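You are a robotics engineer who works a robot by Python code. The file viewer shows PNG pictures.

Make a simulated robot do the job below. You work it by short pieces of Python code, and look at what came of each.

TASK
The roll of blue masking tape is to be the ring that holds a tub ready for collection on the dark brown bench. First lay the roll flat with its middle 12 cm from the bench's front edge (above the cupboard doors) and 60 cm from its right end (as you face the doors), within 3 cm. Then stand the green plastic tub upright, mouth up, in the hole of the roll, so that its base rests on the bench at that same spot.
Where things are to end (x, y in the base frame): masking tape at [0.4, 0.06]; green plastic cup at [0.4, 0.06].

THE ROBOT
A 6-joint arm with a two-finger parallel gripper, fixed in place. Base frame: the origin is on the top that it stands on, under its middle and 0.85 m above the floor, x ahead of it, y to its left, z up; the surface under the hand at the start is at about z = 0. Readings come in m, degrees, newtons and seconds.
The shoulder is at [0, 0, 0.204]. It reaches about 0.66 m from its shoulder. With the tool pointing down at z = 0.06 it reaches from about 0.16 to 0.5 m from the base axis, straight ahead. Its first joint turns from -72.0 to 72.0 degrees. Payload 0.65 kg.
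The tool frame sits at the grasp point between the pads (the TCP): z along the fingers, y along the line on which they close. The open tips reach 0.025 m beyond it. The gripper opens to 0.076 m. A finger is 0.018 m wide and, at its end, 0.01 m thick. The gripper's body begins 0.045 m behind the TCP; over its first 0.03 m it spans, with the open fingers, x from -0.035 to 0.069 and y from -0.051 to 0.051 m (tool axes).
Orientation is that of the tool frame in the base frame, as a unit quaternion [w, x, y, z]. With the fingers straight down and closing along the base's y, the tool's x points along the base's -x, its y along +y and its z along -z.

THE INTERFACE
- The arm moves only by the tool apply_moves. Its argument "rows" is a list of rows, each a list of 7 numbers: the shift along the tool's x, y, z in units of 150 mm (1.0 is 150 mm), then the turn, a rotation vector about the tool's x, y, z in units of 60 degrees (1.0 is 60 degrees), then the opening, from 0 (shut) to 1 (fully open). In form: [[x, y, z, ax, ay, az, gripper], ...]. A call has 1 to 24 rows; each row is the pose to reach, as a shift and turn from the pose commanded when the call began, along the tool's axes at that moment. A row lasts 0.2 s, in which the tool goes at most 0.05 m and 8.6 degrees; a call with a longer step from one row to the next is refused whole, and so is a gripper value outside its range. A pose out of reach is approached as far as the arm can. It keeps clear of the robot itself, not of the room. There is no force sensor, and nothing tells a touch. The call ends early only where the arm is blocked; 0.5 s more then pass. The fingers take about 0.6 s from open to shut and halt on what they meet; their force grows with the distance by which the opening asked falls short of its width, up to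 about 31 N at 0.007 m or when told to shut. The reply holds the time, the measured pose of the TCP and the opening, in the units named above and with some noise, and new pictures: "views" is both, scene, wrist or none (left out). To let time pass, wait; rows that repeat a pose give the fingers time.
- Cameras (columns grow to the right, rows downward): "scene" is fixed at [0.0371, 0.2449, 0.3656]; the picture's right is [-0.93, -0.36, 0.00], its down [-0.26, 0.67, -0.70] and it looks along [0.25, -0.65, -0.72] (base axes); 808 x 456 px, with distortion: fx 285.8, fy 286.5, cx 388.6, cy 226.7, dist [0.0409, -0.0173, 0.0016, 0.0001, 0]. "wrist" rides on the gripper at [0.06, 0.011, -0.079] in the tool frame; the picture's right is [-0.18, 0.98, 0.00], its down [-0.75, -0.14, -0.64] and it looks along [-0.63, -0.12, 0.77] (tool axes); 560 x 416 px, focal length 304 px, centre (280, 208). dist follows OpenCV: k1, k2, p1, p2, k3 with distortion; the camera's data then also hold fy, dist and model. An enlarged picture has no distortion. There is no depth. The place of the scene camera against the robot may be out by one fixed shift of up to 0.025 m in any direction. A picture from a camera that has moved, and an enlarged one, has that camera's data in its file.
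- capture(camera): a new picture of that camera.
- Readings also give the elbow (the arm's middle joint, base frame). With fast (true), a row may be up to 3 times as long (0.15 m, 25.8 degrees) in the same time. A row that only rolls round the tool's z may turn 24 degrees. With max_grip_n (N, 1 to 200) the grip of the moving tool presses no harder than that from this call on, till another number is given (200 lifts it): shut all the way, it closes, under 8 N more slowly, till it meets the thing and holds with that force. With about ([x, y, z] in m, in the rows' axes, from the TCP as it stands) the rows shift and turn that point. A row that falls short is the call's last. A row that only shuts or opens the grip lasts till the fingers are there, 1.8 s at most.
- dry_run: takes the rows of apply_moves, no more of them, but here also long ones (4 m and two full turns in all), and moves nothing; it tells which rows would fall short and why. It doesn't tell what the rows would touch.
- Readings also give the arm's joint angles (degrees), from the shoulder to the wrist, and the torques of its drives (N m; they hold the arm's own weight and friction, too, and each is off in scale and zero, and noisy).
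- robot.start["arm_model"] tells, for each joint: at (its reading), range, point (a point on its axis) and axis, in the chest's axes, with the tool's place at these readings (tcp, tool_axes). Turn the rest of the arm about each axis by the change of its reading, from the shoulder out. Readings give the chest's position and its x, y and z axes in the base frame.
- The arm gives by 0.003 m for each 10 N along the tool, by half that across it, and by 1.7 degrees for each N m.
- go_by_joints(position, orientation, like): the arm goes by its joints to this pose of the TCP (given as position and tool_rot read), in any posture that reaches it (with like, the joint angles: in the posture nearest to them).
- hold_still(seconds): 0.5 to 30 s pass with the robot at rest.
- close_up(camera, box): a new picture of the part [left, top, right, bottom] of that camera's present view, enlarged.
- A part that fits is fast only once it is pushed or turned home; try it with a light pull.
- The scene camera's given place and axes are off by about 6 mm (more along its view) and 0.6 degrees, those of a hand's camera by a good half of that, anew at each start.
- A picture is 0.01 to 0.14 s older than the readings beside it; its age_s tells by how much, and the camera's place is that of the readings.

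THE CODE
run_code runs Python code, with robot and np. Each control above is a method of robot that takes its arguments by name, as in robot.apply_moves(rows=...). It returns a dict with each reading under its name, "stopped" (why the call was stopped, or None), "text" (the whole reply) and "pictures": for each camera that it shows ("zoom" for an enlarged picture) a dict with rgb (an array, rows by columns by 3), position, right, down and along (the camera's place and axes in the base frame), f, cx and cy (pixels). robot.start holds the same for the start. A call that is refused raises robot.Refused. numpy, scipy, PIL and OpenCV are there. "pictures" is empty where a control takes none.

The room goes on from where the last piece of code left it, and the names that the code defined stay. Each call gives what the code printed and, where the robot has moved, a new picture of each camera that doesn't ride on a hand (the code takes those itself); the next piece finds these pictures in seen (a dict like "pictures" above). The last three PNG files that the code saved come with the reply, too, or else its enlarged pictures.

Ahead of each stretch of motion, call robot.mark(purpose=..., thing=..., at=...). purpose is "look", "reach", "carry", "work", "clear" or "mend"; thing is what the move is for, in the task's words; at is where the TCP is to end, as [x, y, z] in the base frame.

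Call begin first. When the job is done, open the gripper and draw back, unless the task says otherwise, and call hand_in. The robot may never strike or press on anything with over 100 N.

Request:
begin()

```text
The code runs in /workdir/runs/start0.
time: 0.0
position: [0.2164, 0.1354, 0.2347]
tool_rot: [0.001, 0.001, 1.0, 0.0]
opening: 0.0761
joint angles: [-32.3, -13.2, 0.0, 89.3, -0.1, 89.9, 32.3]
joint torques: [0.0, -3.2, -0.02, -4.22, 0.02, 0.03, 0.04]
elbow: [-0.0397, -0.0252, 0.4001]
chest position: [0.0009, -0.0013, 0.2034]
chest axes: [[1.0, -0.0004, 0.0], [0.0004, 1.0, 0.0], [0.0, 0.0, 1.0]]
at 0 s; pictures: scene
```

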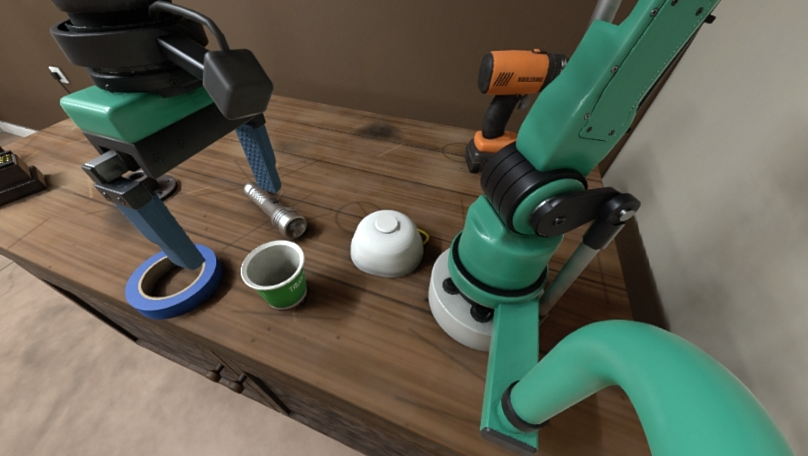

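```python
import json
from PIL import Image
print({k:(v if k!='pictures' else None) for k,v in robot.start.items()})
r=robot.capture(camera="wrist")
p=r['pictures']['wrist']; w0=p
print({k:v for k,v in p.items() if k!='rgb'})
Image.fromarray(p['rgb']).resize((1120,832),Image.LANCZOS).save('w0.png')
r=robot.capture(camera="scene")
s0=r['pictures']['scene']
print({k:v for k,v in s0.items() if k!='rgb'})
Image.fromarray(s0['rgb']).resize((1616,912),Image.LANCZOS).save('s0.png')
r=robot.close_up(camera="scene",box=[110,210,330,334])
z0=r['pictures']['zoom']
print({k:v for k,v in z0.items() if k!='rgb'}, z0['rgb'].shape)
Image.fromarray(z0['rgb']).save('z0.png')
```

```text
{'stopped': None, 'text': 'time: 0.0\nposition: [0.2164, 0.1354, 0.2347]\ntool_rot: [0.001, 0.001, 1.0, 0.0]\nopening: 0.0761\njoint angles: [-32.3, -13.2, 0.0, 89.3, -0.1, 89.9, 32.3]\njoint torques: [0.0, -3.2, -0.02, -4.22, 0.02, 0.03, 0.04]\nelbow: [-0.0397, -0.0252, 0.4001]\nchest position: [0.0009, -0.0013, 0.2034]\nchest axes: [[1.0, -0.0004, 0.0], [0.0004, 1.0, 0.0], [0.0, 0.0, 1.0]]', 'time': 0.0, 'position': [0.2164, 0.1354, 0.2347], 'tool_rot': [0.001, 0.001, 1.0, 0.0], 'opening': 0.0761, 'joint angles': [-32.3, -13.2, 0.0, 89.3, -0.1, 89.9, 32.3], 'joint torques': [0.0, -3.2, -0.02, -4.22, 0.02, 0.03, 0.04], 'elbow': [-0.0397, -0.0252, 0.4001], 'chest position': [0.0009, -0.0013, 0.2034], 'chest axes': [[1.0, -0.0004, 0.0], [0.0004, 1.0, 0.0], [0.0, 0.0, 1.0]], 'pictures': None, 'arm_model': {'at': [-32.27, -13.17, 0.0, 89.25, -0.06, 89.9, 32.33], 'range': [[-69.0, 69.0], [-52.0, 84.0], [0.0, 0.0], [28.0, 167.0], [-164.0, 164.0], [-115.0, 115.0], [-172.0, 172.0]], 'point': [[0.0, 0.0, -0.104], [0.0, 0.0, 0.0], [-0.0116, -0.0073, 0.0584], [-0.0385, -0.0243, 0.1947], [0.1306, 0.0824, 0.1974], [0.2151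, 0.1358, 0.1974], [0.2152, 0.1358, 0.1384]], 'axis': [[0.0, 0.0, -1.0], [0.0, 0.0, 0.0], [0.0, 0.0, 0.0], [0.0, 0.0, 0.0], [0.8456, 0.5339, 0.0], [-0.5338, 0.8456, -0.0011], [0.0021, 0.0001, -1.0]], 'slides': [False, False, False, False, False, False, False], 'tcp': [0.2155, 0.1358, 0.0314], 'tool_axes': [[-1.0, 0.0011, -0.0021], [0.0011, 1.0, 0.0001], [0.0021, 0.0001, -1.0]]}}
{'position': array([0.1552, 0.1474, 0.314 ]), 'right': array([1.852e-01, 9.827e-01, 1.000e-04]), 'down': array([ 0.7502, -0.1415,  0.6459]), 'along': array([ 0.6348, -0.1195, -0.7634]), 'f': 304.5, 'cx': 280.0, 'cy': 208.0, 'age_s': 0.023}
{'position': array([0.0371, 0.2449, 0.3656]), 'right': array([-0.9323, -0.3617,  0.    ]), 'down': array([-0.2598,  0.6698, -0.6956]), 'along': array([ 0.2516, -0.6485, -0.7184]), 'f': 285.8, 'cx': 388.6, 'cy': 226.7, 'fy': 286.5, 'dist': array([ 0.0409, -0.0173,  0.0016,  0.0001,  0.    ]), 'model': 'radial', 'age_s': 0.041}
{'position': array([0.0371, 0.2449, 0.3656]), 'right': array([-0.9323, -0.3617,  0.    ]), 'down': array([-0.2598,  0.6698, -0.6956]), 'along': array([ 0.2516, -0.6485, -0.7184]), 'f': 1060.0, 'cx': 1017.0, 'cy': 61.8, 'age_s': 0.041} (455, 808, 3)
at 0 s; pictures: w0.png, s0.png, z0.png
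```

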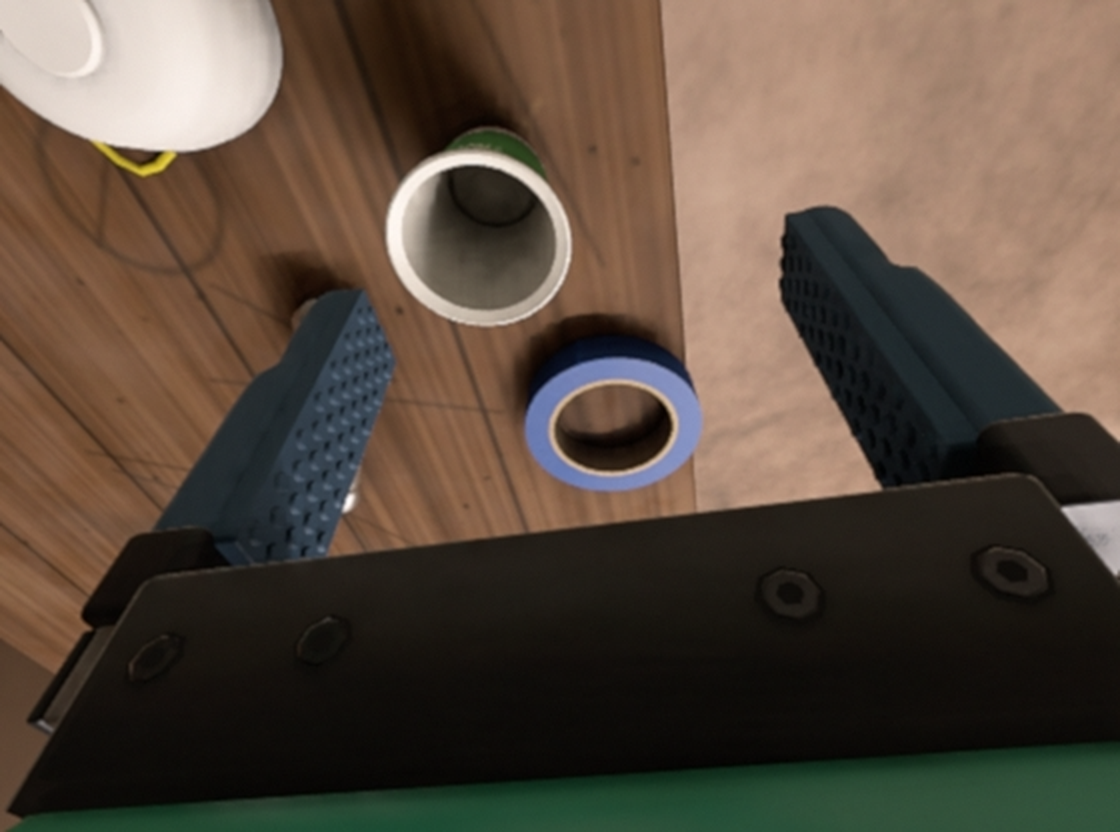

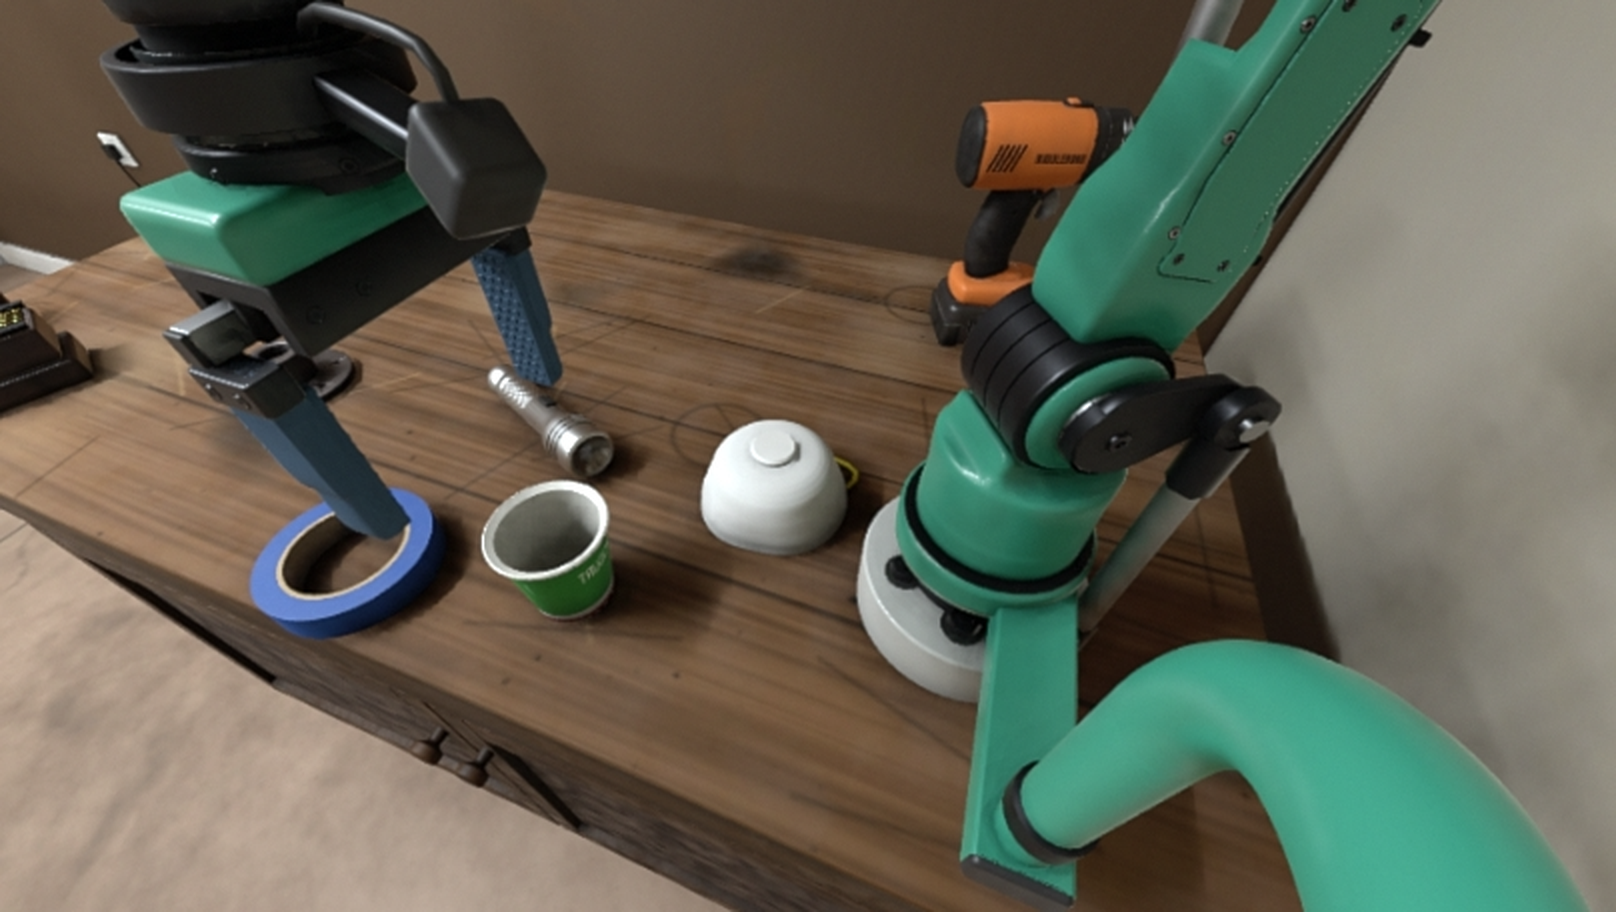

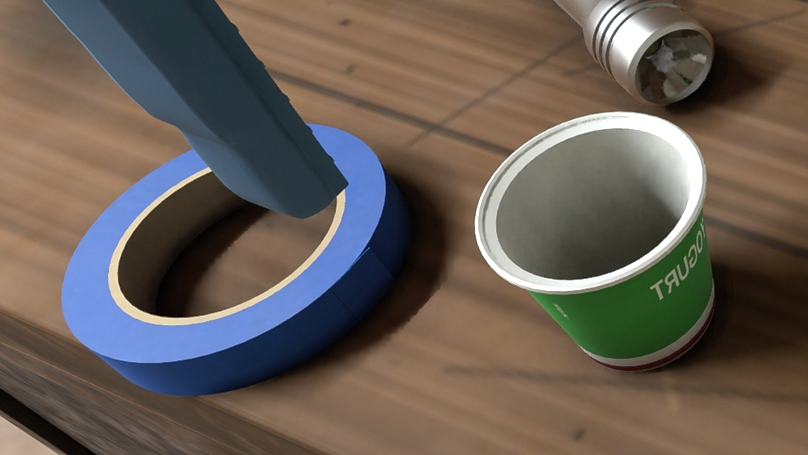

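```python
r=robot.close_up(camera="wrist",box=[180,50,300,170]); zc=r['pictures']['zoom']; Image.fromarray(zc['rgb']).save('zc.png')
print({k:v for k,v in zc.items() if k!='rgb'}, zc['rgb'].shape)
r=robot.close_up(camera="wrist",box=[245,150,375,260]); zt=r['pictures']['zoom']; Image.fromarray(zt['rgb']).save('zt.png')
print({k:v for k,v in zt.items() if k!='rgb'}, zt['rgb'].shape)
r=robot.close_up(camera="scene",box=[0,120,260,267]); zs=r['pictures']['zoom']; Image.fromarray(zs['rgb']).save('zs.png')
print({k:v for k,v in zs.items() if k!='rgb'}, zs['rgb'].shape)
import cv2
def ray(p,uv):
    uv=np.atleast_2d(np.array(uv,float))
    if 'dist' in p:
        K=np.array([[p['f'],0,p['cx']],[0,p['fy'],p['cy']],[0,0,1]])
        n=cv2.undistortPoints(uv.reshape(-1,1,2),K,np.array(p['dist'])).reshape(-1,2)
    else:
        n=(uv-[p['cx'],p['cy']])/p['f']
    return n[:,:1]*p['right']+n[:,1:]*p['down']+p['along']
def onz(p,uv,z):
    d=ray(p,uv); t=(z-p['position'][2])/d[:,2]
    return p['position']+d*t[:,None]
def proj(p,P):
    P=np.atleast_2d(P)-p['position']
    c=np.stack([P@p['right'],P@p['down'],P@p['along']],1)
    if 'dist' in p:
        K=np.array([[p['f'],0,p['cx']],[0,p['fy'],p['cy']],[0,0,1]])
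        return cv2.projectPoints(c,np.zeros(3),np.zeros(3),K,np.array(p['dist']))[0].reshape(-1,2)
    return c[:,:2]/c[:,2:]*p['f']+[p['cx'],p['cy']]
print('front edge wrist',onz(w0,[[330,0],[340,170],[348,250]],0))
print('front edge scene',onz(s0,[[0,248],[150,322],[300,393],[440,452]],0))
print('right end',onz(s0,[[603,190],[617,255],[632,315]],0))
print('target',proj(s0,[0.4,0.06,0]),proj(w0,[0.4,0.06,0]))
```

```text
{'position': array([0.1552, 0.1474, 0.314 ]), 'right': array([1.852e-01, 9.827e-01, 1.000e-04]), 'down': array([ 0.7502, -0.1415,  0.6459]), 'along': array([ 0.6348, -0.1195, -0.7634]), 'f': 1055.6, 'cx': 418.7, 'cy': 547.7, 'age_s': 0.023} (416, 560, 3)
{'position': array([0.1552, 0.1474, 0.314 ]), 'right': array([1.852e-01, 9.827e-01, 1.000e-04]), 'down': array([ 0.7502, -0.1415,  0.6459]), 'along': array([ 0.6348, -0.1195, -0.7634]), 'f': 1151.6, 'cx': 166.5, 'cy': 219.3, 'age_s': 0.023} (416, 560, 3)
{'position': array([0.0371, 0.2449, 0.3656]), 'right': array([-0.9323, -0.3617,  0.    ]), 'down': array([-0.2598,  0.6698, -0.6956]), 'along': array([ 0.2516, -0.6485, -0.7184]), 'f': 893.0, 'cx': 1202.3, 'cy': 331.0, 'age_s': 0.041} (455, 808, 3)
front edge wrist [[0.19501955 0.18350789 0.        ]
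 [0.3701195  0.18155142 0.        ]
 [0.51825721 0.18485728 0.        ]]
front edge scene [[ 7.41883020e-01  1.88596323e-01  0.00000000e+00]
 [ 3.96882202e-01  1.92268711e-01  0.00000000e+00]
 [ 1.64233758e-01  1.93822502e-01 -5.55111512e-17]
 [ 4.33546817e-03  1.87416189e-01  0.00000000e+00]]
right end [[-0.19667013 -0.33533631  0.        ]
 [-0.19770836 -0.15920397  0.        ]
 [-0.20058246 -0.05029874  0.        ]]
target [[222.94574869 248.98967832]] [[249.52948281 202.89695073]]
at 0 s; pictures: zc.png, zt.png, zs.png
```

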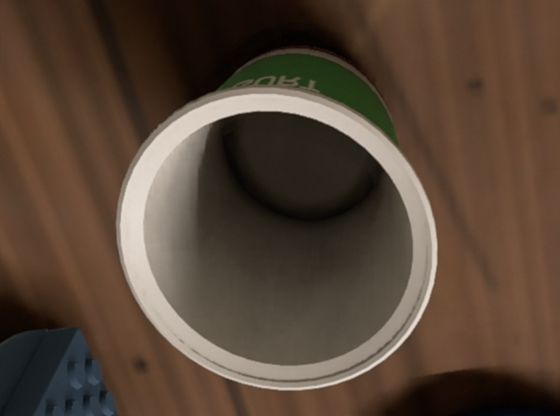

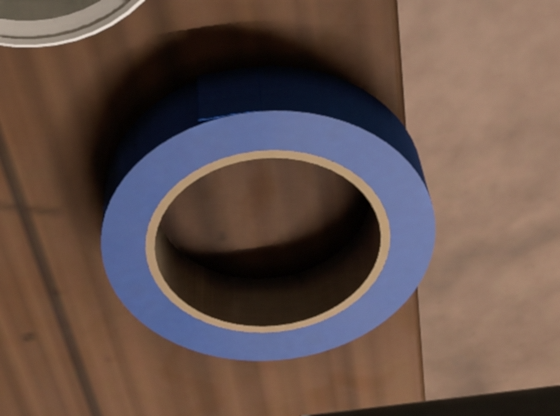

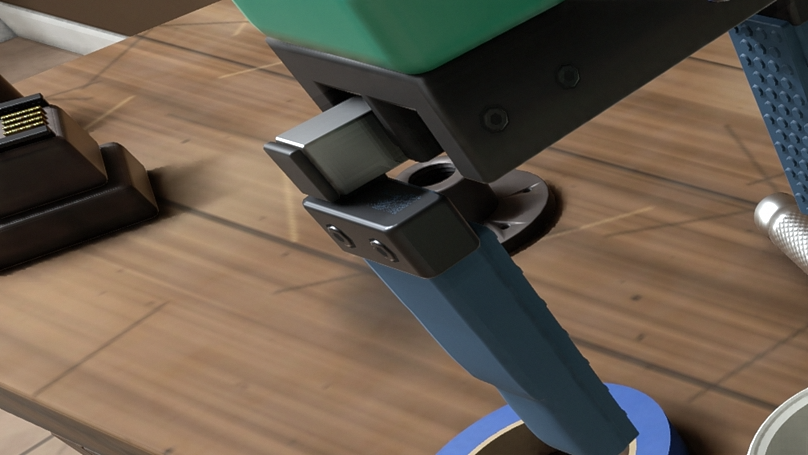

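```python
from scipy.optimize import least_squares
def contour(mask,ext=True):
    cs,h=cv2.findContours(mask.astype(np.uint8),cv2.RETR_CCOMP,cv2.CHAIN_APPROX_NONE)
    return cs,h
def fitc(P):
    A=np.c_[2*P[:,0],2*P[:,1],np.ones(len(P))]; b=(P[:,:2]**2).sum(1)
    s=np.linalg.lstsq(A,b,rcond=None)[0]; R=np.sqrt(s[2]+s[0]**2+s[1]**2)
    e=np.hypot(P[:,0]-s[0],P[:,1]-s[1])-R
    return s[0],s[1],R,e.std()
tape_w_out=[(101,243),(112,197),(160,143),(220,117),(275,110),(340,120),(400,159),(428,200),(435,235),(418,290),(370,335),(320,354),(260,361),(190,347),(140,319),(110,280)]
tape_w_in=[(155,245),(175,198),(220,168),(275,158),(330,170),(368,201),(381,238),(360,288),(315,317),(262,326),(200,311),(167,281)]
tape_s_out=[(62,300),(75,250),(120,198),(190,151),(318,124),(360,138),(385,187),(373,240),(335,286),(280,324),(220,350),(150,363),(100,353),(72,330)]
tape_s_in=[(118,275),(135,233),(170,198),(205,174),(337,200),(325,235),(290,274),(240,303),(180,317),(140,310)]
cup_w_out=[(117,232),(133,166),(180,112),(230,90),(270,86),(330,97),(390,141),(425,195),(437,255),(420,320),(370,371),(295,390),(220,374),(160,332),(128,282)]
cup_w_in=[(144,230),(160,170),(205,125),(270,111),(335,128),(385,172),(413,245),(395,312),(345,356),(290,365),(220,348),(165,298)]
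cup_s_out=[(475,225),(490,180),(530,142),(580,118),(630,111),(680,128),(706,175),(696,220),(660,259),(610,285),(555,294),(505,279),(482,254)]
cup_s_in=[(496,222),(515,177),(560,143),(620,128),(668,143),(688,182),(675,225),(630,262),(565,280),(520,266)]
for nm,(pw,a,b,zs_) in {'tape_out':(zt,tape_w_out,tape_s_out,[.018,.024,.03]),'tape_in':(zt,tape_w_in,tape_s_in,[.018,.024,.03]),'cup_out':(zc,cup_w_out,cup_s_out,[.06,.07,.08,.09]),'cup_in':(zc,cup_w_in,cup_s_in,[.06,.07,.08,.09])}.items():
    for z in zs_:
        print(nm,z,np.round(fitc(onz(pw,a,z)),4),np.round(fitc(onz(z0,b,z)),4))
print('cup base s',np.round(fitc(onz(z0,[(585,355),(605,368),(635,372),(670,364),(700,342),(714,315)],0)),4))
print('cup base w',np.round(onz(zc,[(250,60),(275,49),(300,47),(330,52),(360,70)],0),4))
print('cup floor w',np.round(fitc(onz(zc,[(222,130),(228,170),(255,205),(305,222),(350,211),(380,180)],0.003)),4))
print('tape bottom s',np.round(fitc(onz(z0,[(130,382),(160,393),(200,395),(260,383),(320,353),(375,306),(405,260),(410,225)],0)),4))
print('tape bottom w',np.round(fitc(onz(zt,[(115,160),(150,110),(200,79),(275,66),(340,77),(390,108)],0)),4))
print('flange',onz(zs,[(562,195),(530,245),(510,172)],0))
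print('torch',onz(s0,[(246,188),(297,228),(302,238)],0.012))
```

```text
tape_out 0.018 [0.4204 0.133  0.0571 0.0008] [0.4142 0.1305 0.0567 0.0005]
tape_out 0.024 [0.415  0.1333 0.056  0.0008] [0.4077 0.1324 0.0557 0.0005]
tape_out 0.03 [0.4096 0.1336 0.0548 0.0008] [4.012e-01 1.344e-01 5.470e-02 4.000e-04]
tape_in 0.018 [4.202e-01 1.330e-01 3.850e-02 3.000e-04] [4.145e-01 1.307e-01 3.800e-02 4.000e-04]
tape_in 0.024 [4.149e-01 1.333e-01 3.770e-02 3.000e-04] [4.080e-01 1.326e-01 3.730e-02 4.000e-04]
tape_in 0.03 [4.095e-01 1.336e-01 3.700e-02 3.000e-04] [4.015e-01 1.346e-01 3.670e-02 4.000e-04]
cup_out 0.06 [0.2632 0.0908 0.0406 0.0003] [0.2611 0.086  0.04   0.0003]
cup_out 0.07 [0.2589 0.0931 0.039  0.0003] [0.2538 0.0912 0.0387 0.0003]
cup_out 0.08 [0.2547 0.0953 0.0374 0.0003] [0.2464 0.0964 0.0374 0.0003]
cup_out 0.09 [0.2504 0.0975 0.0358 0.0003] [0.2391 0.1016 0.0361 0.0003]
cup_in 0.06 [2.621e-01 9.130e-02 3.400e-02 2.000e-04] [2.60e-01 8.72e-02 3.30e-02 2.00e-04]
cup_in 0.07 [2.579e-01 9.350e-02 3.270e-02 2.000e-04] [2.527e-01 9.230e-02 3.200e-02 2.000e-04]
cup_in 0.08 [2.537e-01 9.570e-02 3.130e-02 2.000e-04] [2.454e-01 9.750e-02 3.090e-02 2.000e-04]
cup_in 0.09 [2.495e-01 9.790e-02 3.000e-02 2.000e-04] [2.382e-01 1.027e-01 2.980e-02 2.000e-04]
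cup base s [0.2511 0.0932 0.0269 0.0003]
cup base w [[0.2317 0.085  0.    ]
 [0.2302 0.0926 0.    ]
 [0.231  0.0996 0.    ]
 [0.2338 0.1075 0.    ]
 [0.24   0.1146 0.    ]]
cup floor w [0.256  0.0944 0.0241 0.0003]
tape bottom s [4.073e-01 1.329e-01 5.550e-02 3.000e-04]
tape bottom w [4.13e-01 1.34e-01 5.48e-02 1.00e-04]
flange [[ 6.09944803e-01 -4.82906454e-02 -5.55111512e-17]
 [ 5.86280895e-01 -2.43835884e-03  0.00000000e+00]
 [ 6.64704439e-01 -5.47821914e-02  5.55111512e-17]]
torch [[ 0.46002746 -0.07169277  0.012     ]
 [ 0.30574929 -0.01492484  0.012     ]
 [ 0.28506958  0.00158187  0.012     ]]
at 0 s; pictures: none, as the robot has not moved
```

```python
from scipy.spatial.transform import Rotation as Rot, Slerp
from scipy.interpolate import CubicSpline, PchipInterpolator
def q2R(q): return Rot.from_quat([q[1],q[2],q[3],q[0]])
Rdown=Rot.from_matrix(np.diag([-1.,1,-1]))
cmd={'p':np.array(robot.start['position']),'R':q2R(robot.start['tool_rot']),'g':1.0}
def mkrows(poses):
    rows=[]
    for p,R,g in poses:
        d=cmd['R'].inv().apply(np.array(p)-cmd['p'])/0.15
        a=np.degrees((cmd['R'].inv()*R).as_rotvec())/60
        rows.append([*map(float,d),*map(float,a),float(g)])
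    return rows
def path(way,R1=None,g1=None,n=None,step=0.04,gspan=(0,1)):
    P=np.array([cmd['p']]+[np.array(w,float) for w in way])
    s=np.r_[0,np.cumsum(np.linalg.norm(np.diff(P,axis=0),axis=1))]
    f=PchipInterpolator(s/s[-1],P)
    R1=cmd['R'] if R1 is None else R1; g1=cmd['g'] if g1 is None else g1
    n=n or max(2,int(np.ceil(s[-1]*1.4/step)))
    t=np.arange(1,n+1)/n; u=0.25*t+0.75*(3*t**2-2*t**3)
    sl=Slerp([0,1],Rot.concatenate([cmd['R'],R1]))
    return [(f(x),sl(min(x,1)),cmd['g']+(g1-cmd['g'])*np.clip((x-gspan[0])/(gspan[1]-gspan[0]),0,1)) for x in u]
def go(poses,**kw):
    r=robot.apply_moves(rows=mkrows(poses),**kw)
    if not r['stopped']:
        cmd['p'],cmd['R'],cmd['g']=np.array(poses[-1][0]),poses[-1][1],float(poses[-1][2])
    print(r['text'],'\nstopped:',r['stopped'],'cmd',np.round(cmd['p'],4))
    return r
def save(p,name,k=2):
    im=Image.fromarray(p['rgb']); im.resize((im.width*k,im.height*k),Image.LANCZOS).save(name)
ps=path([[0.36,0.168,0.145],[0.413,0.1795,0.075]],R1=Rdown,g1=0.6,step=0.045)
print(robot.dry_run(rows=mkrows(ps+[([0.413,0.1795,0.029],Rdown,0.6)]))['text'])
robot.mark(purpose="reach",thing="roll of blue masking tape",at=[0.413,0.1795,0.029])
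r=go(ps,views="both")
w1=r['pictures']['wrist']; save(w1,'w1.png')
z1=robot.close_up(camera="scene",box=[90,190,310,314])['pictures']['zoom']; save(z1,'z1.png',1)
```

```text
every row is in reach
time: 2.6
position: [0.4132, 0.1812, 0.0754]
tool_rot: [0.002, 0.001, 1.0, 0.0]
opening: 0.05
joint angles: [-23.7, 55.4, 0.0, 112.3, 0.0, 89.8, 23.8]
joint torques: [0.23, -8.45, -0.11, -3.84, 0.01, 0.0, 0.05]
elbow: [0.1488, 0.0662, 0.3186]
joints allow a turn about the tool's z of: [140.0, -190.0]
chest position: [0.0009, -0.0013, 0.2034]
chest axes: [[1.0, 0.0, 0.0], [0.0, 1.0, 0.0], [0.0, 0.0, 1.0]] 
stopped: None cmd [0.413  0.1795 0.075 ]
at 3 s; pictures: scene, w1.png, z1.png
```

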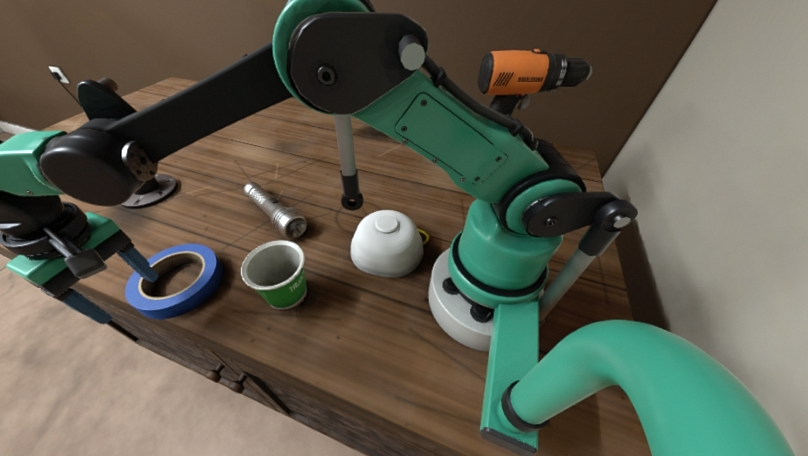

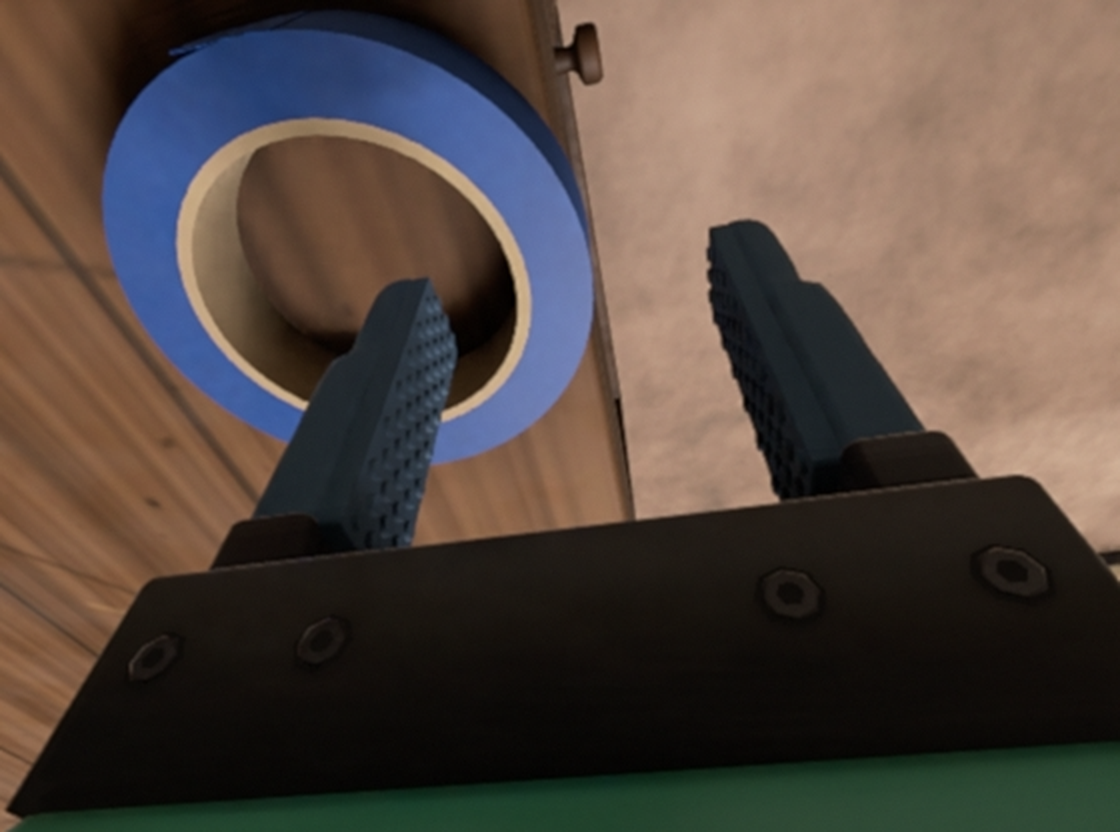

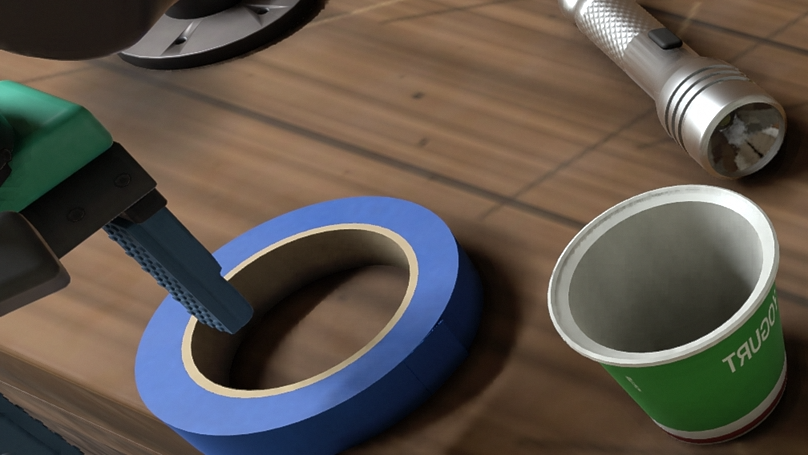

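```python
o=np.array([(104,205),(120,125),(170,65),(230,37),(290,29),(370,39),(460,80),(540,155),(585,240),(593,295),(575,370),(520,435),(450,462),(280,438),(200,385),(135,300)])/2
i=np.array([(192,245),(205,195),(250,150),(320,135),(400,152),(470,200),(510,265),(516,320),(495,375),(450,408),(300,398),(240,355),(205,300)])/2
for z in (.02,.024,.026,.028,.03):
    print(z,np.round(fitc(onz(w1,o,z)),4),np.round(fitc(onz(w1,i,z)),4),'|',np.round(fitc(onz(zt,tape_w_out,z)),4),np.round(fitc(onz(zt,tape_w_in,z)),4))
b=np.array([(250,160),(237,210),(250,270),(290,320),(340,348)])/2
print('bottom inner',np.round(fitc(onz(w1,b,0)),4))
# fingertip check
print(w1['position'])
tp=np.array(r['position'])
for sy in(-1,1):
    for sx in(-1,1):
        print(sy,sx,proj(w1,tp+[sx*0.006,sy*0.025,-0.025])*2, proj(z1,tp+[sx*0.006,sy*0.025,-0.025]))
print(onz(w1,np.array([(530,10),(632,515)])/2,0))
```

```text
0.02 [0.4175 0.1289 0.0577 0.0005] [4.174e-01 1.284e-01 3.910e-02 2.000e-04] | [0.4186 0.1331 0.0568 0.0008] [4.184e-01 1.331e-01 3.830e-02 3.000e-04]
0.024 [0.4155 0.1307 0.0559 0.0005] [4.155e-01 1.303e-01 3.790e-02 2.000e-04] | [0.415  0.1333 0.056  0.0008] [4.149e-01 1.333e-01 3.770e-02 3.000e-04]
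0.026 [0.4146 0.1316 0.0551 0.0005] [4.145e-01 1.312e-01 3.730e-02 2.000e-04] | [0.4132 0.1334 0.0556 0.0008] [4.131e-01 1.334e-01 3.750e-02 3.000e-04]
0.028 [0.4136 0.1326 0.0542 0.0005] [4.135e-01 1.321e-01 3.670e-02 2.000e-04] | [0.4114 0.1335 0.0552 0.0008] [4.113e-01 1.335e-01 3.720e-02 3.000e-04]
0.03 [0.4126 0.1335 0.0534 0.0005] [4.126e-01 1.330e-01 3.620e-02 2.000e-04] | [0.4096 0.1336 0.0548 0.0008] [4.095e-01 1.336e-01 3.700e-02 3.000e-04]
bottom inner [4.139e-01 1.273e-01 3.440e-02 2.000e-04]
[0.352  0.1912 0.1548]
-1 -1 [[435.79885536 309.31993008]] [[210.41150457 313.48170324]]
-1 1 [[454.13255083 359.05683676]] [[186.24819589 303.37417522]]
1 -1 [[693.95845771 264.46290114]] [[ 72.23506768 433.06723639]]
1 1 [[696.91544582 319.4920136 ]] [[ 47.01974248 420.97844409]]
[[0.36812461 0.18202534 0.        ]
 [0.53477072 0.18487063 0.        ]]
at 3 s; pictures: none, as the robot has not moved
```

```python
robot.mark(purpose="reach",thing="roll of blue masking tape",at=[0.4145,0.1775,0.030])
ps=path([[0.4145,0.1775,0.030]],n=4,g1=0.5)
ps+= [(ps[-1][0],Rdown,0.0)]
r=go(ps,views="both",max_grip_n=25)
w2=r['pictures']['wrist']; save(w2,'w2.png')
z2=robot.close_up(camera="scene",box=[70,210,290,334])['pictures']['zoom']; save(z2,'z2.png',1)
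```

```text
time: 4.0
position: [0.4141, 0.1777, 0.0468]
tool_rot: [0.004, 0.002, 1.0, -0.015]
opening: 0.0362
joint angles: [-23.9, 59.8, 0.0, 117.0, -1.8, 90.2, 24.1]
joint torques: [0.04, -8.58, -0.04, -3.58, -0.1, -0.03, 0.01]
elbow: [0.1552, 0.0725, 0.3032]
joints allow a turn about the tool's z of: [140.0, -190.0]
chest position: [0.0009, -0.0013, 0.2034]
chest axes: [[1.0, 0.0, 0.0], [0.0, 1.0, 0.0], [0.0, 0.0, 1.0]]
stopped in row 5: the arm was blocked; the commanded pose is now the measured one 
stopped: stopped in row 5: the arm was blocked; the commanded pose is now the measured one cmd [0.413  0.1795 0.075 ]
at 4 s; pictures: scene, w2.png, z2.png
```

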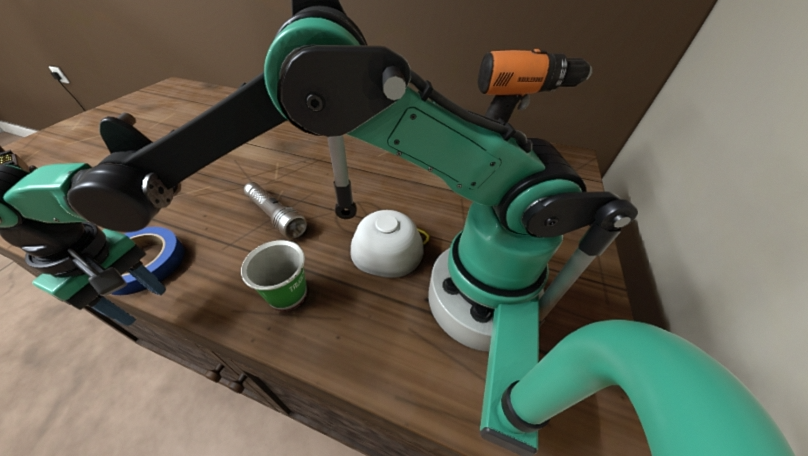

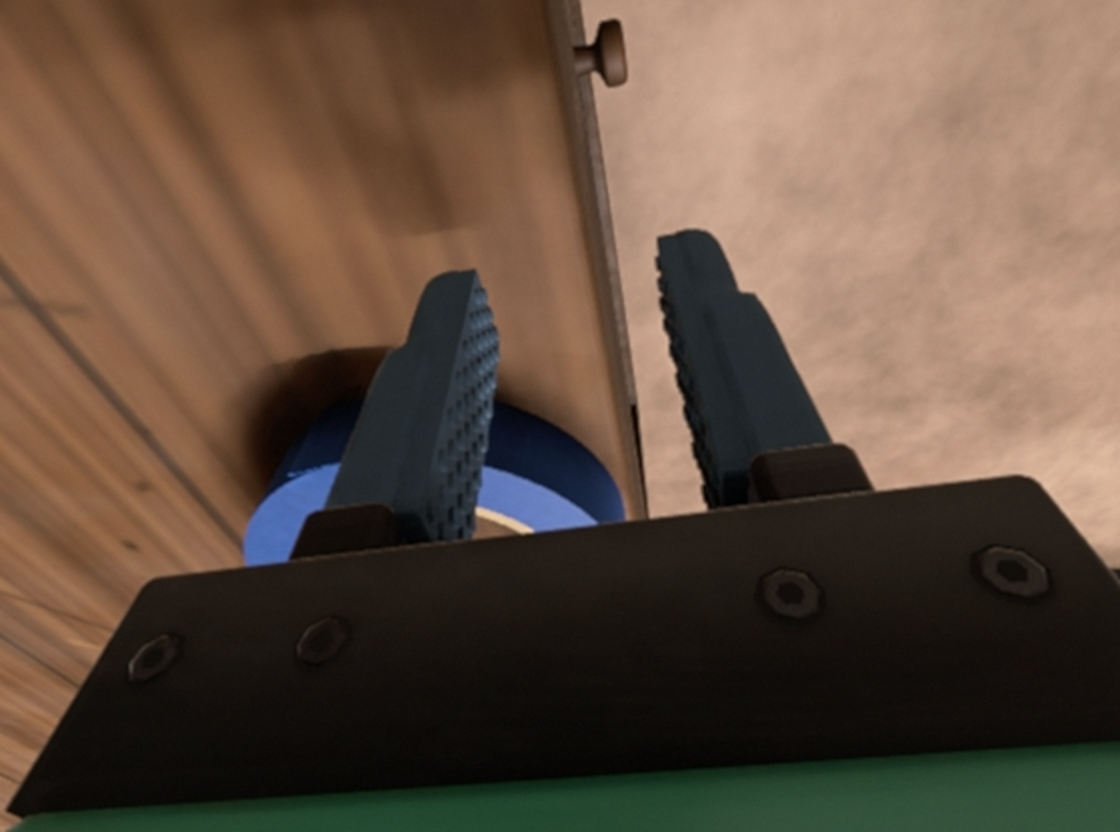

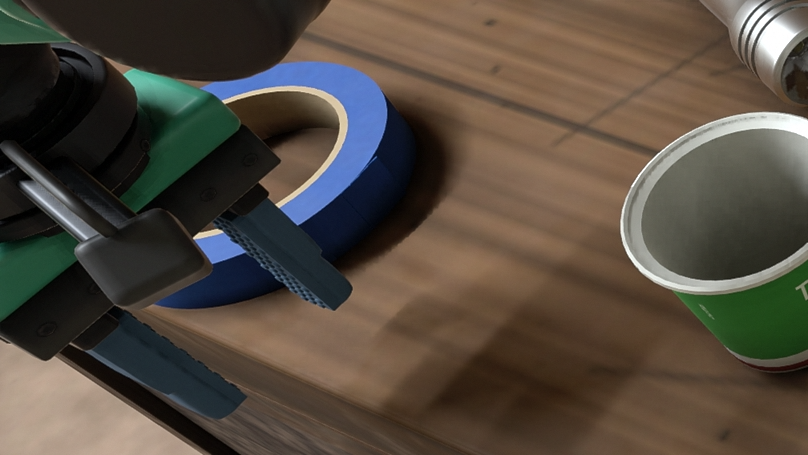

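```python
r=robot.capture(camera="wrist"); print(r['text'])
w3=r['pictures']['wrist']
z3=robot.close_up(camera="scene",box=[70,210,220,310])['pictures']['zoom']; save(z3,'z3.png',1)
z3w=robot.close_up(camera="wrist",box=[110,140,340,300])['pictures']['zoom']; save(z3w,'z3w.png',2)
s3=robot.capture(camera="scene")['pictures']['scene']; save(s3,'s3.png')
o=[(205,86),(250,70),(300,62),(345,66),(378,88),(387,118),(376,155),(345,192),(303,222),(215,258)]
i=[(230,103),(270,92),(305,93),(332,107),(339,128),(328,160),(300,188),(280,203),(200,232)]
print(np.round(fitc(onz(z2,o,.024)),4),np.round(fitc(onz(z2,i,.024)),4))
print('earlier scene',np.round(fitc(onz(z0,tape_s_out,.024)),4))
o=np.array([(244,550),(252,515),(285,482),(335,463),(485,466),(540,485),(595,520)])/2
print(np.round(fitc(onz(w2,o,.024)),4),np.round(onz(w2,o,.024),4))
```

```text
taken
[0.4922 0.1253 0.055  0.0009] [4.922e-01 1.264e-01 3.760e-02 4.000e-04]
earlier scene [0.4077 0.1324 0.0557 0.0005]
[5.004e-01 1.235e-01 5.600e-02 2.000e-04] [[0.4737 0.0746 0.024 ]
 [0.4599 0.0848 0.024 ]
 [0.4494 0.0998 0.024 ]
 [0.4451 0.1152 0.024 ]
 [0.4519 0.151  0.024 ]
 [0.4606 0.1627 0.024 ]
 [0.4759 0.1741 0.024 ]]
at 4 s; pictures: z3.png, z3w.png, s3.png
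```

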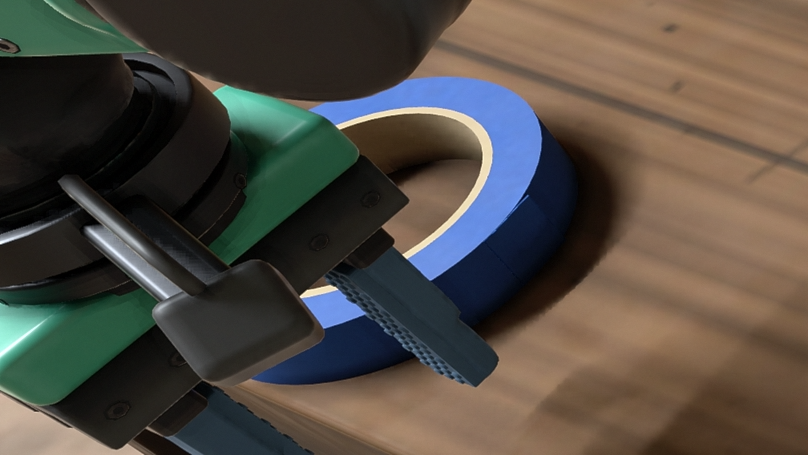

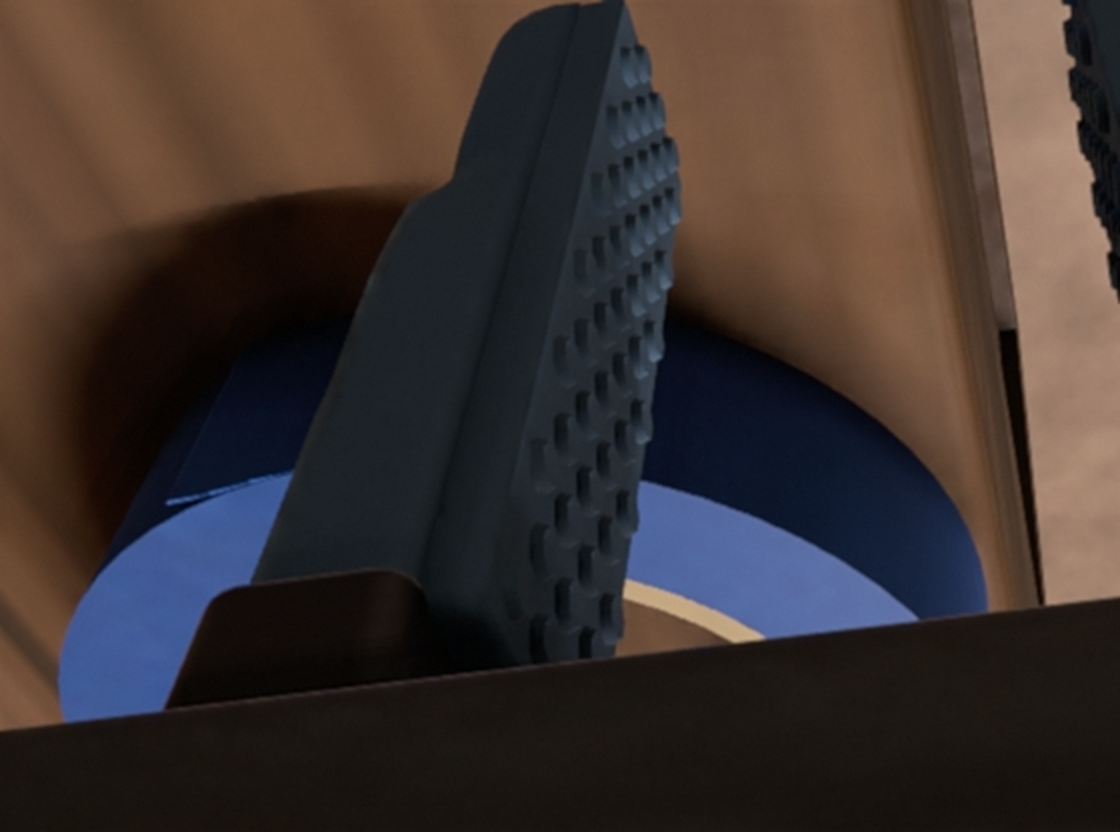

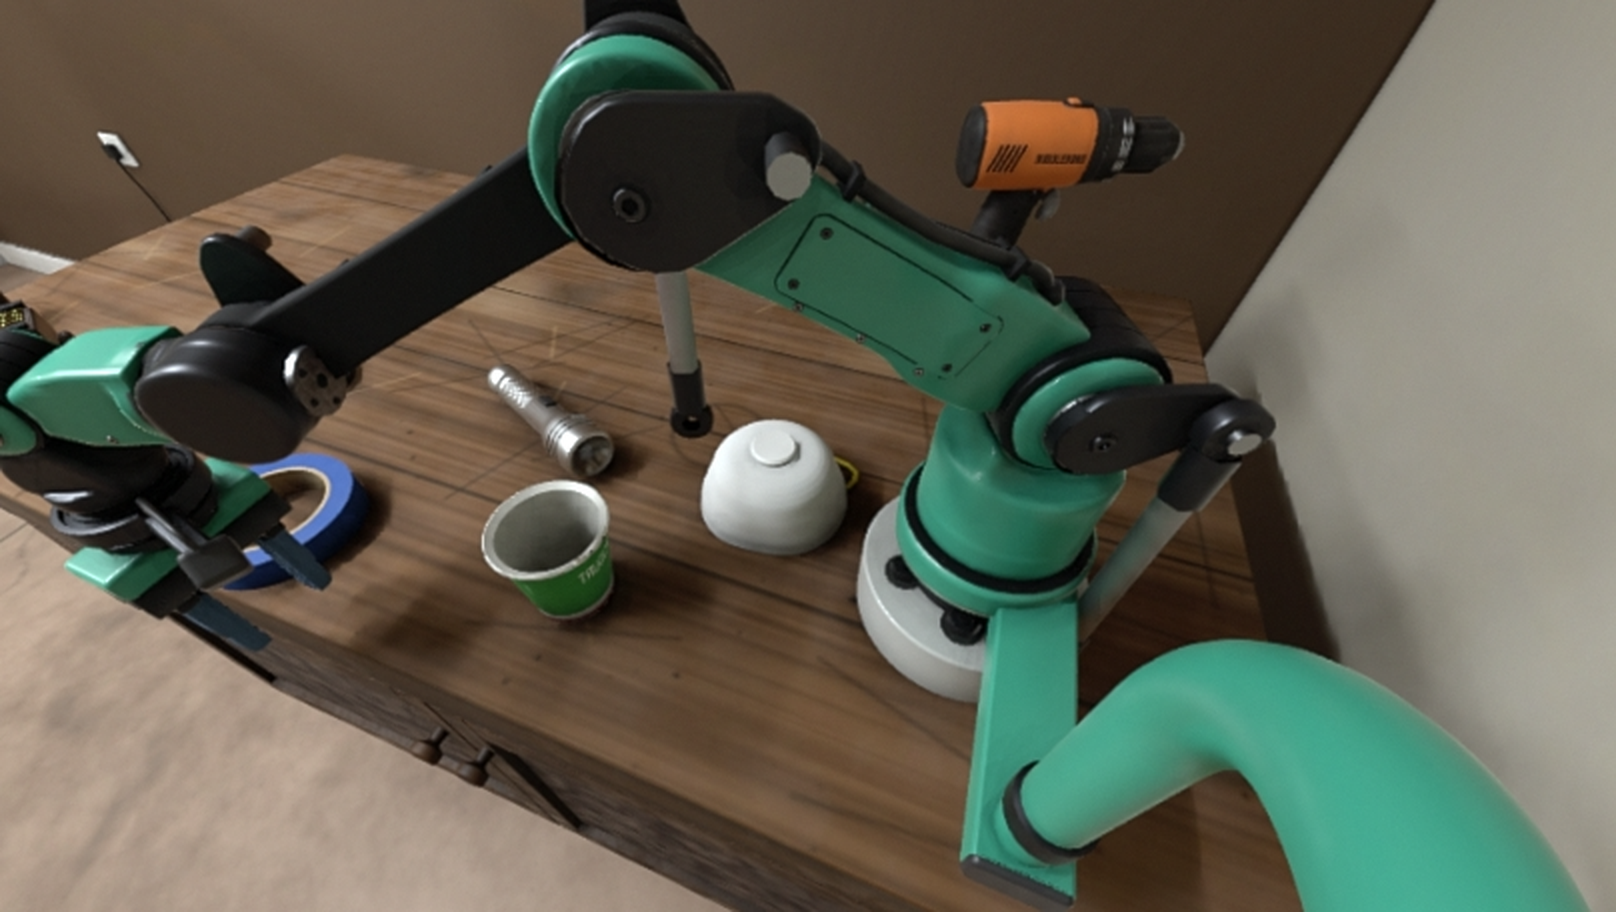

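```python
cmd['p']=np.array([0.4141,0.1777,0.0468]); cmd['R']=q2R([0.004,0.002,1.0,-0.015]); cmd['g']=0.0362/0.076
def yawR(d): return Rot.from_euler('z',d,degrees=True)*Rdown
yaw=55; dirv=np.array([-np.sin(np.radians(yaw)),np.cos(np.radians(yaw))])
tc=np.array([0.5,0.124]); g=tc+0.0468*dirv; print(g,np.hypot(*g))
ps=path([[0.420,0.174,0.070],[0.443,0.161,0.080],[g[0],g[1],0.072]],R1=yawR(yaw),g1=0.6,n=10)
rows=mkrows(ps); print(np.round(np.linalg.norm(np.diff(np.array([[0]*7]+rows)[:,3:6],axis=0),axis=1)*60,1))
d=robot.dry_run(rows=mkrows(ps+[([g[0],g[1],0.029],yawR(yaw),0.6)])); print(d['text'])
if 'every row is in reach' in d['text']:
    robot.mark(purpose="mend",thing="roll of blue masking tape",at=[float(g[0]),float(g[1]),0.030])
    r=go(ps,views="both")
    w4=r['pictures']['wrist']; save(w4,'w4.png')
    z4=robot.close_up(camera="scene",box=[50,190,250,310])['pictures']['zoom']; save(z4,'z4.png',1)
```

```text
[0.46166368 0.15084338] 0.4856820790168605
[2.5 4.5 6.  7.  7.5 7.5 7.  6.  4.5 2.5]
every row is in reach
time: 6.5
position: [0.4618, 0.1504, 0.0721]
tool_rot: [0.001, -0.461, 0.887, 0.001]
opening: 0.0453
joint angles: [-18.0, 70.6, 0.0, 99.1, 0.1, 90.0, -37.1]
joint torques: [-0.43, -10.11, -0.16, -4.04, -0.05, 0.02, 0.05]
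elbow: [0.181, 0.0571, 0.2675]
joints allow a turn about the tool's z of: [210.0, -130.0]
chest position: [0.0009, -0.0013, 0.2034]
chest axes: [[1.0, 0.0, 0.0], [0.0, 1.0, 0.0], [0.0, 0.0, 1.0]] 
stopped: None cmd [0.4617 0.1508 0.072 ]
at 6 s; pictures: scene, w4.png, z4.png
```

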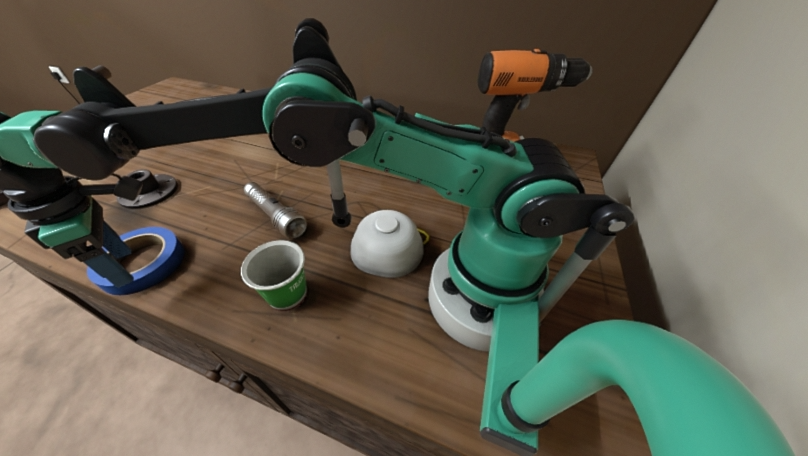

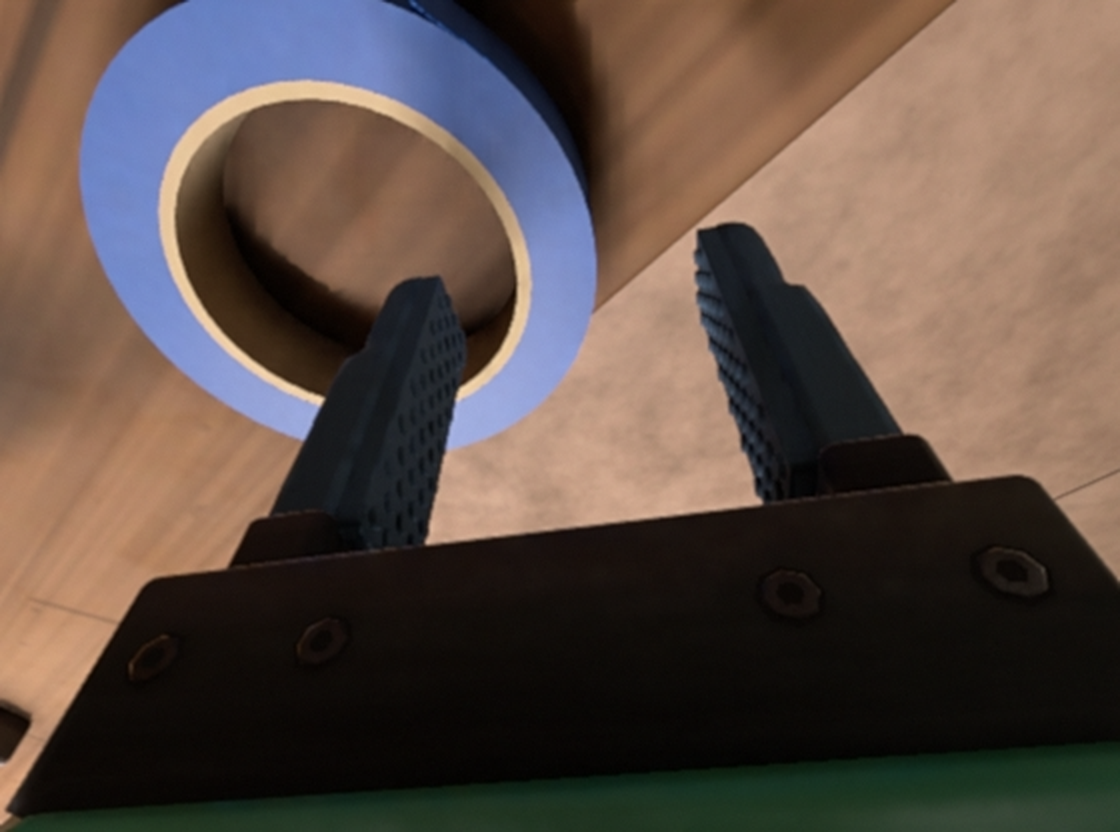

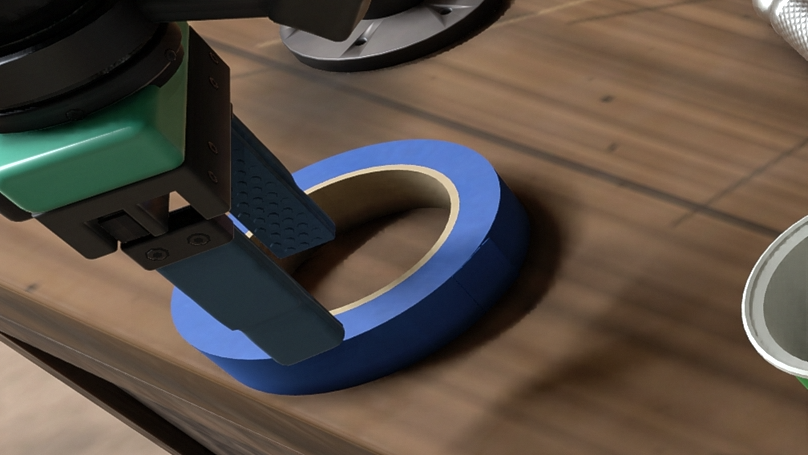

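```python
o=np.array([(80,165),(92,95),(130,35),(175,3),(400,8),(470,45),(540,115),(585,200),(596,280),(575,360),(520,420),(455,448),(300,438),(215,395),(140,320),(95,240)])/2
i=np.array([(175,215),(190,160),(240,115),(310,99),(390,118),(460,165),(505,230),(517,290),(500,350),(465,385),(320,395),(250,355),(195,290)])/2
fo=fitc(onz(w4,o,.024)); fi=fitc(onz(w4,i,.024)); print(np.round(fo,4),np.round(fi,4))
tc=(np.array(fo[:2])+np.array(fi[:2]))/2
g=tc+0.0468*dirv; print(tc,g)
assert np.linalg.norm(g-cmd['p'][:2])<0.008
robot.mark(purpose="reach",thing="roll of blue masking tape",at=[float(g[0]),float(g[1]),0.030])
r=go(path([[g[0],g[1],0.030]],n=4),views="both")
w5=r['pictures']['wrist']; save(w5,'w5.png')
z5=robot.close_up(camera="scene",box=[50,200,250,320])['pictures']['zoom']; save(z5,'z5.png',1)
```

```text
[4.998e-01 1.198e-01 5.630e-02 3.000e-04] [5.001e-01 1.199e-01 3.790e-02 3.000e-04]
[0.49997282 0.11985415] [0.4616365  0.14669753]
time: 7.8
position: [0.4612, 0.1454, 0.033]
tool_rot: [0.001, -0.461, 0.887, 0.001]
opening: 0.0453
joint angles: [-17.5, 74.9, 0.0, 107.0, 0.1, 90.0, -37.5]
joint torques: [0.12, -9.3, -0.08, -4.12, 0.0, 0.07, 0.02]
elbow: [0.1853, 0.0602, 0.2559]
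joints allow a turn about the tool's z of: [210.0, -130.0]
chest position: [0.0009, -0.0013, 0.2034]
chest axes: [[1.0, 0.0, 0.0], [0.0, 1.0, 0.0], [0.0, 0.0, 1.0]] 
stopped: None cmd [0.4616 0.1467 0.03  ]
at 8 s; pictures: scene, w5.png, z5.png
```

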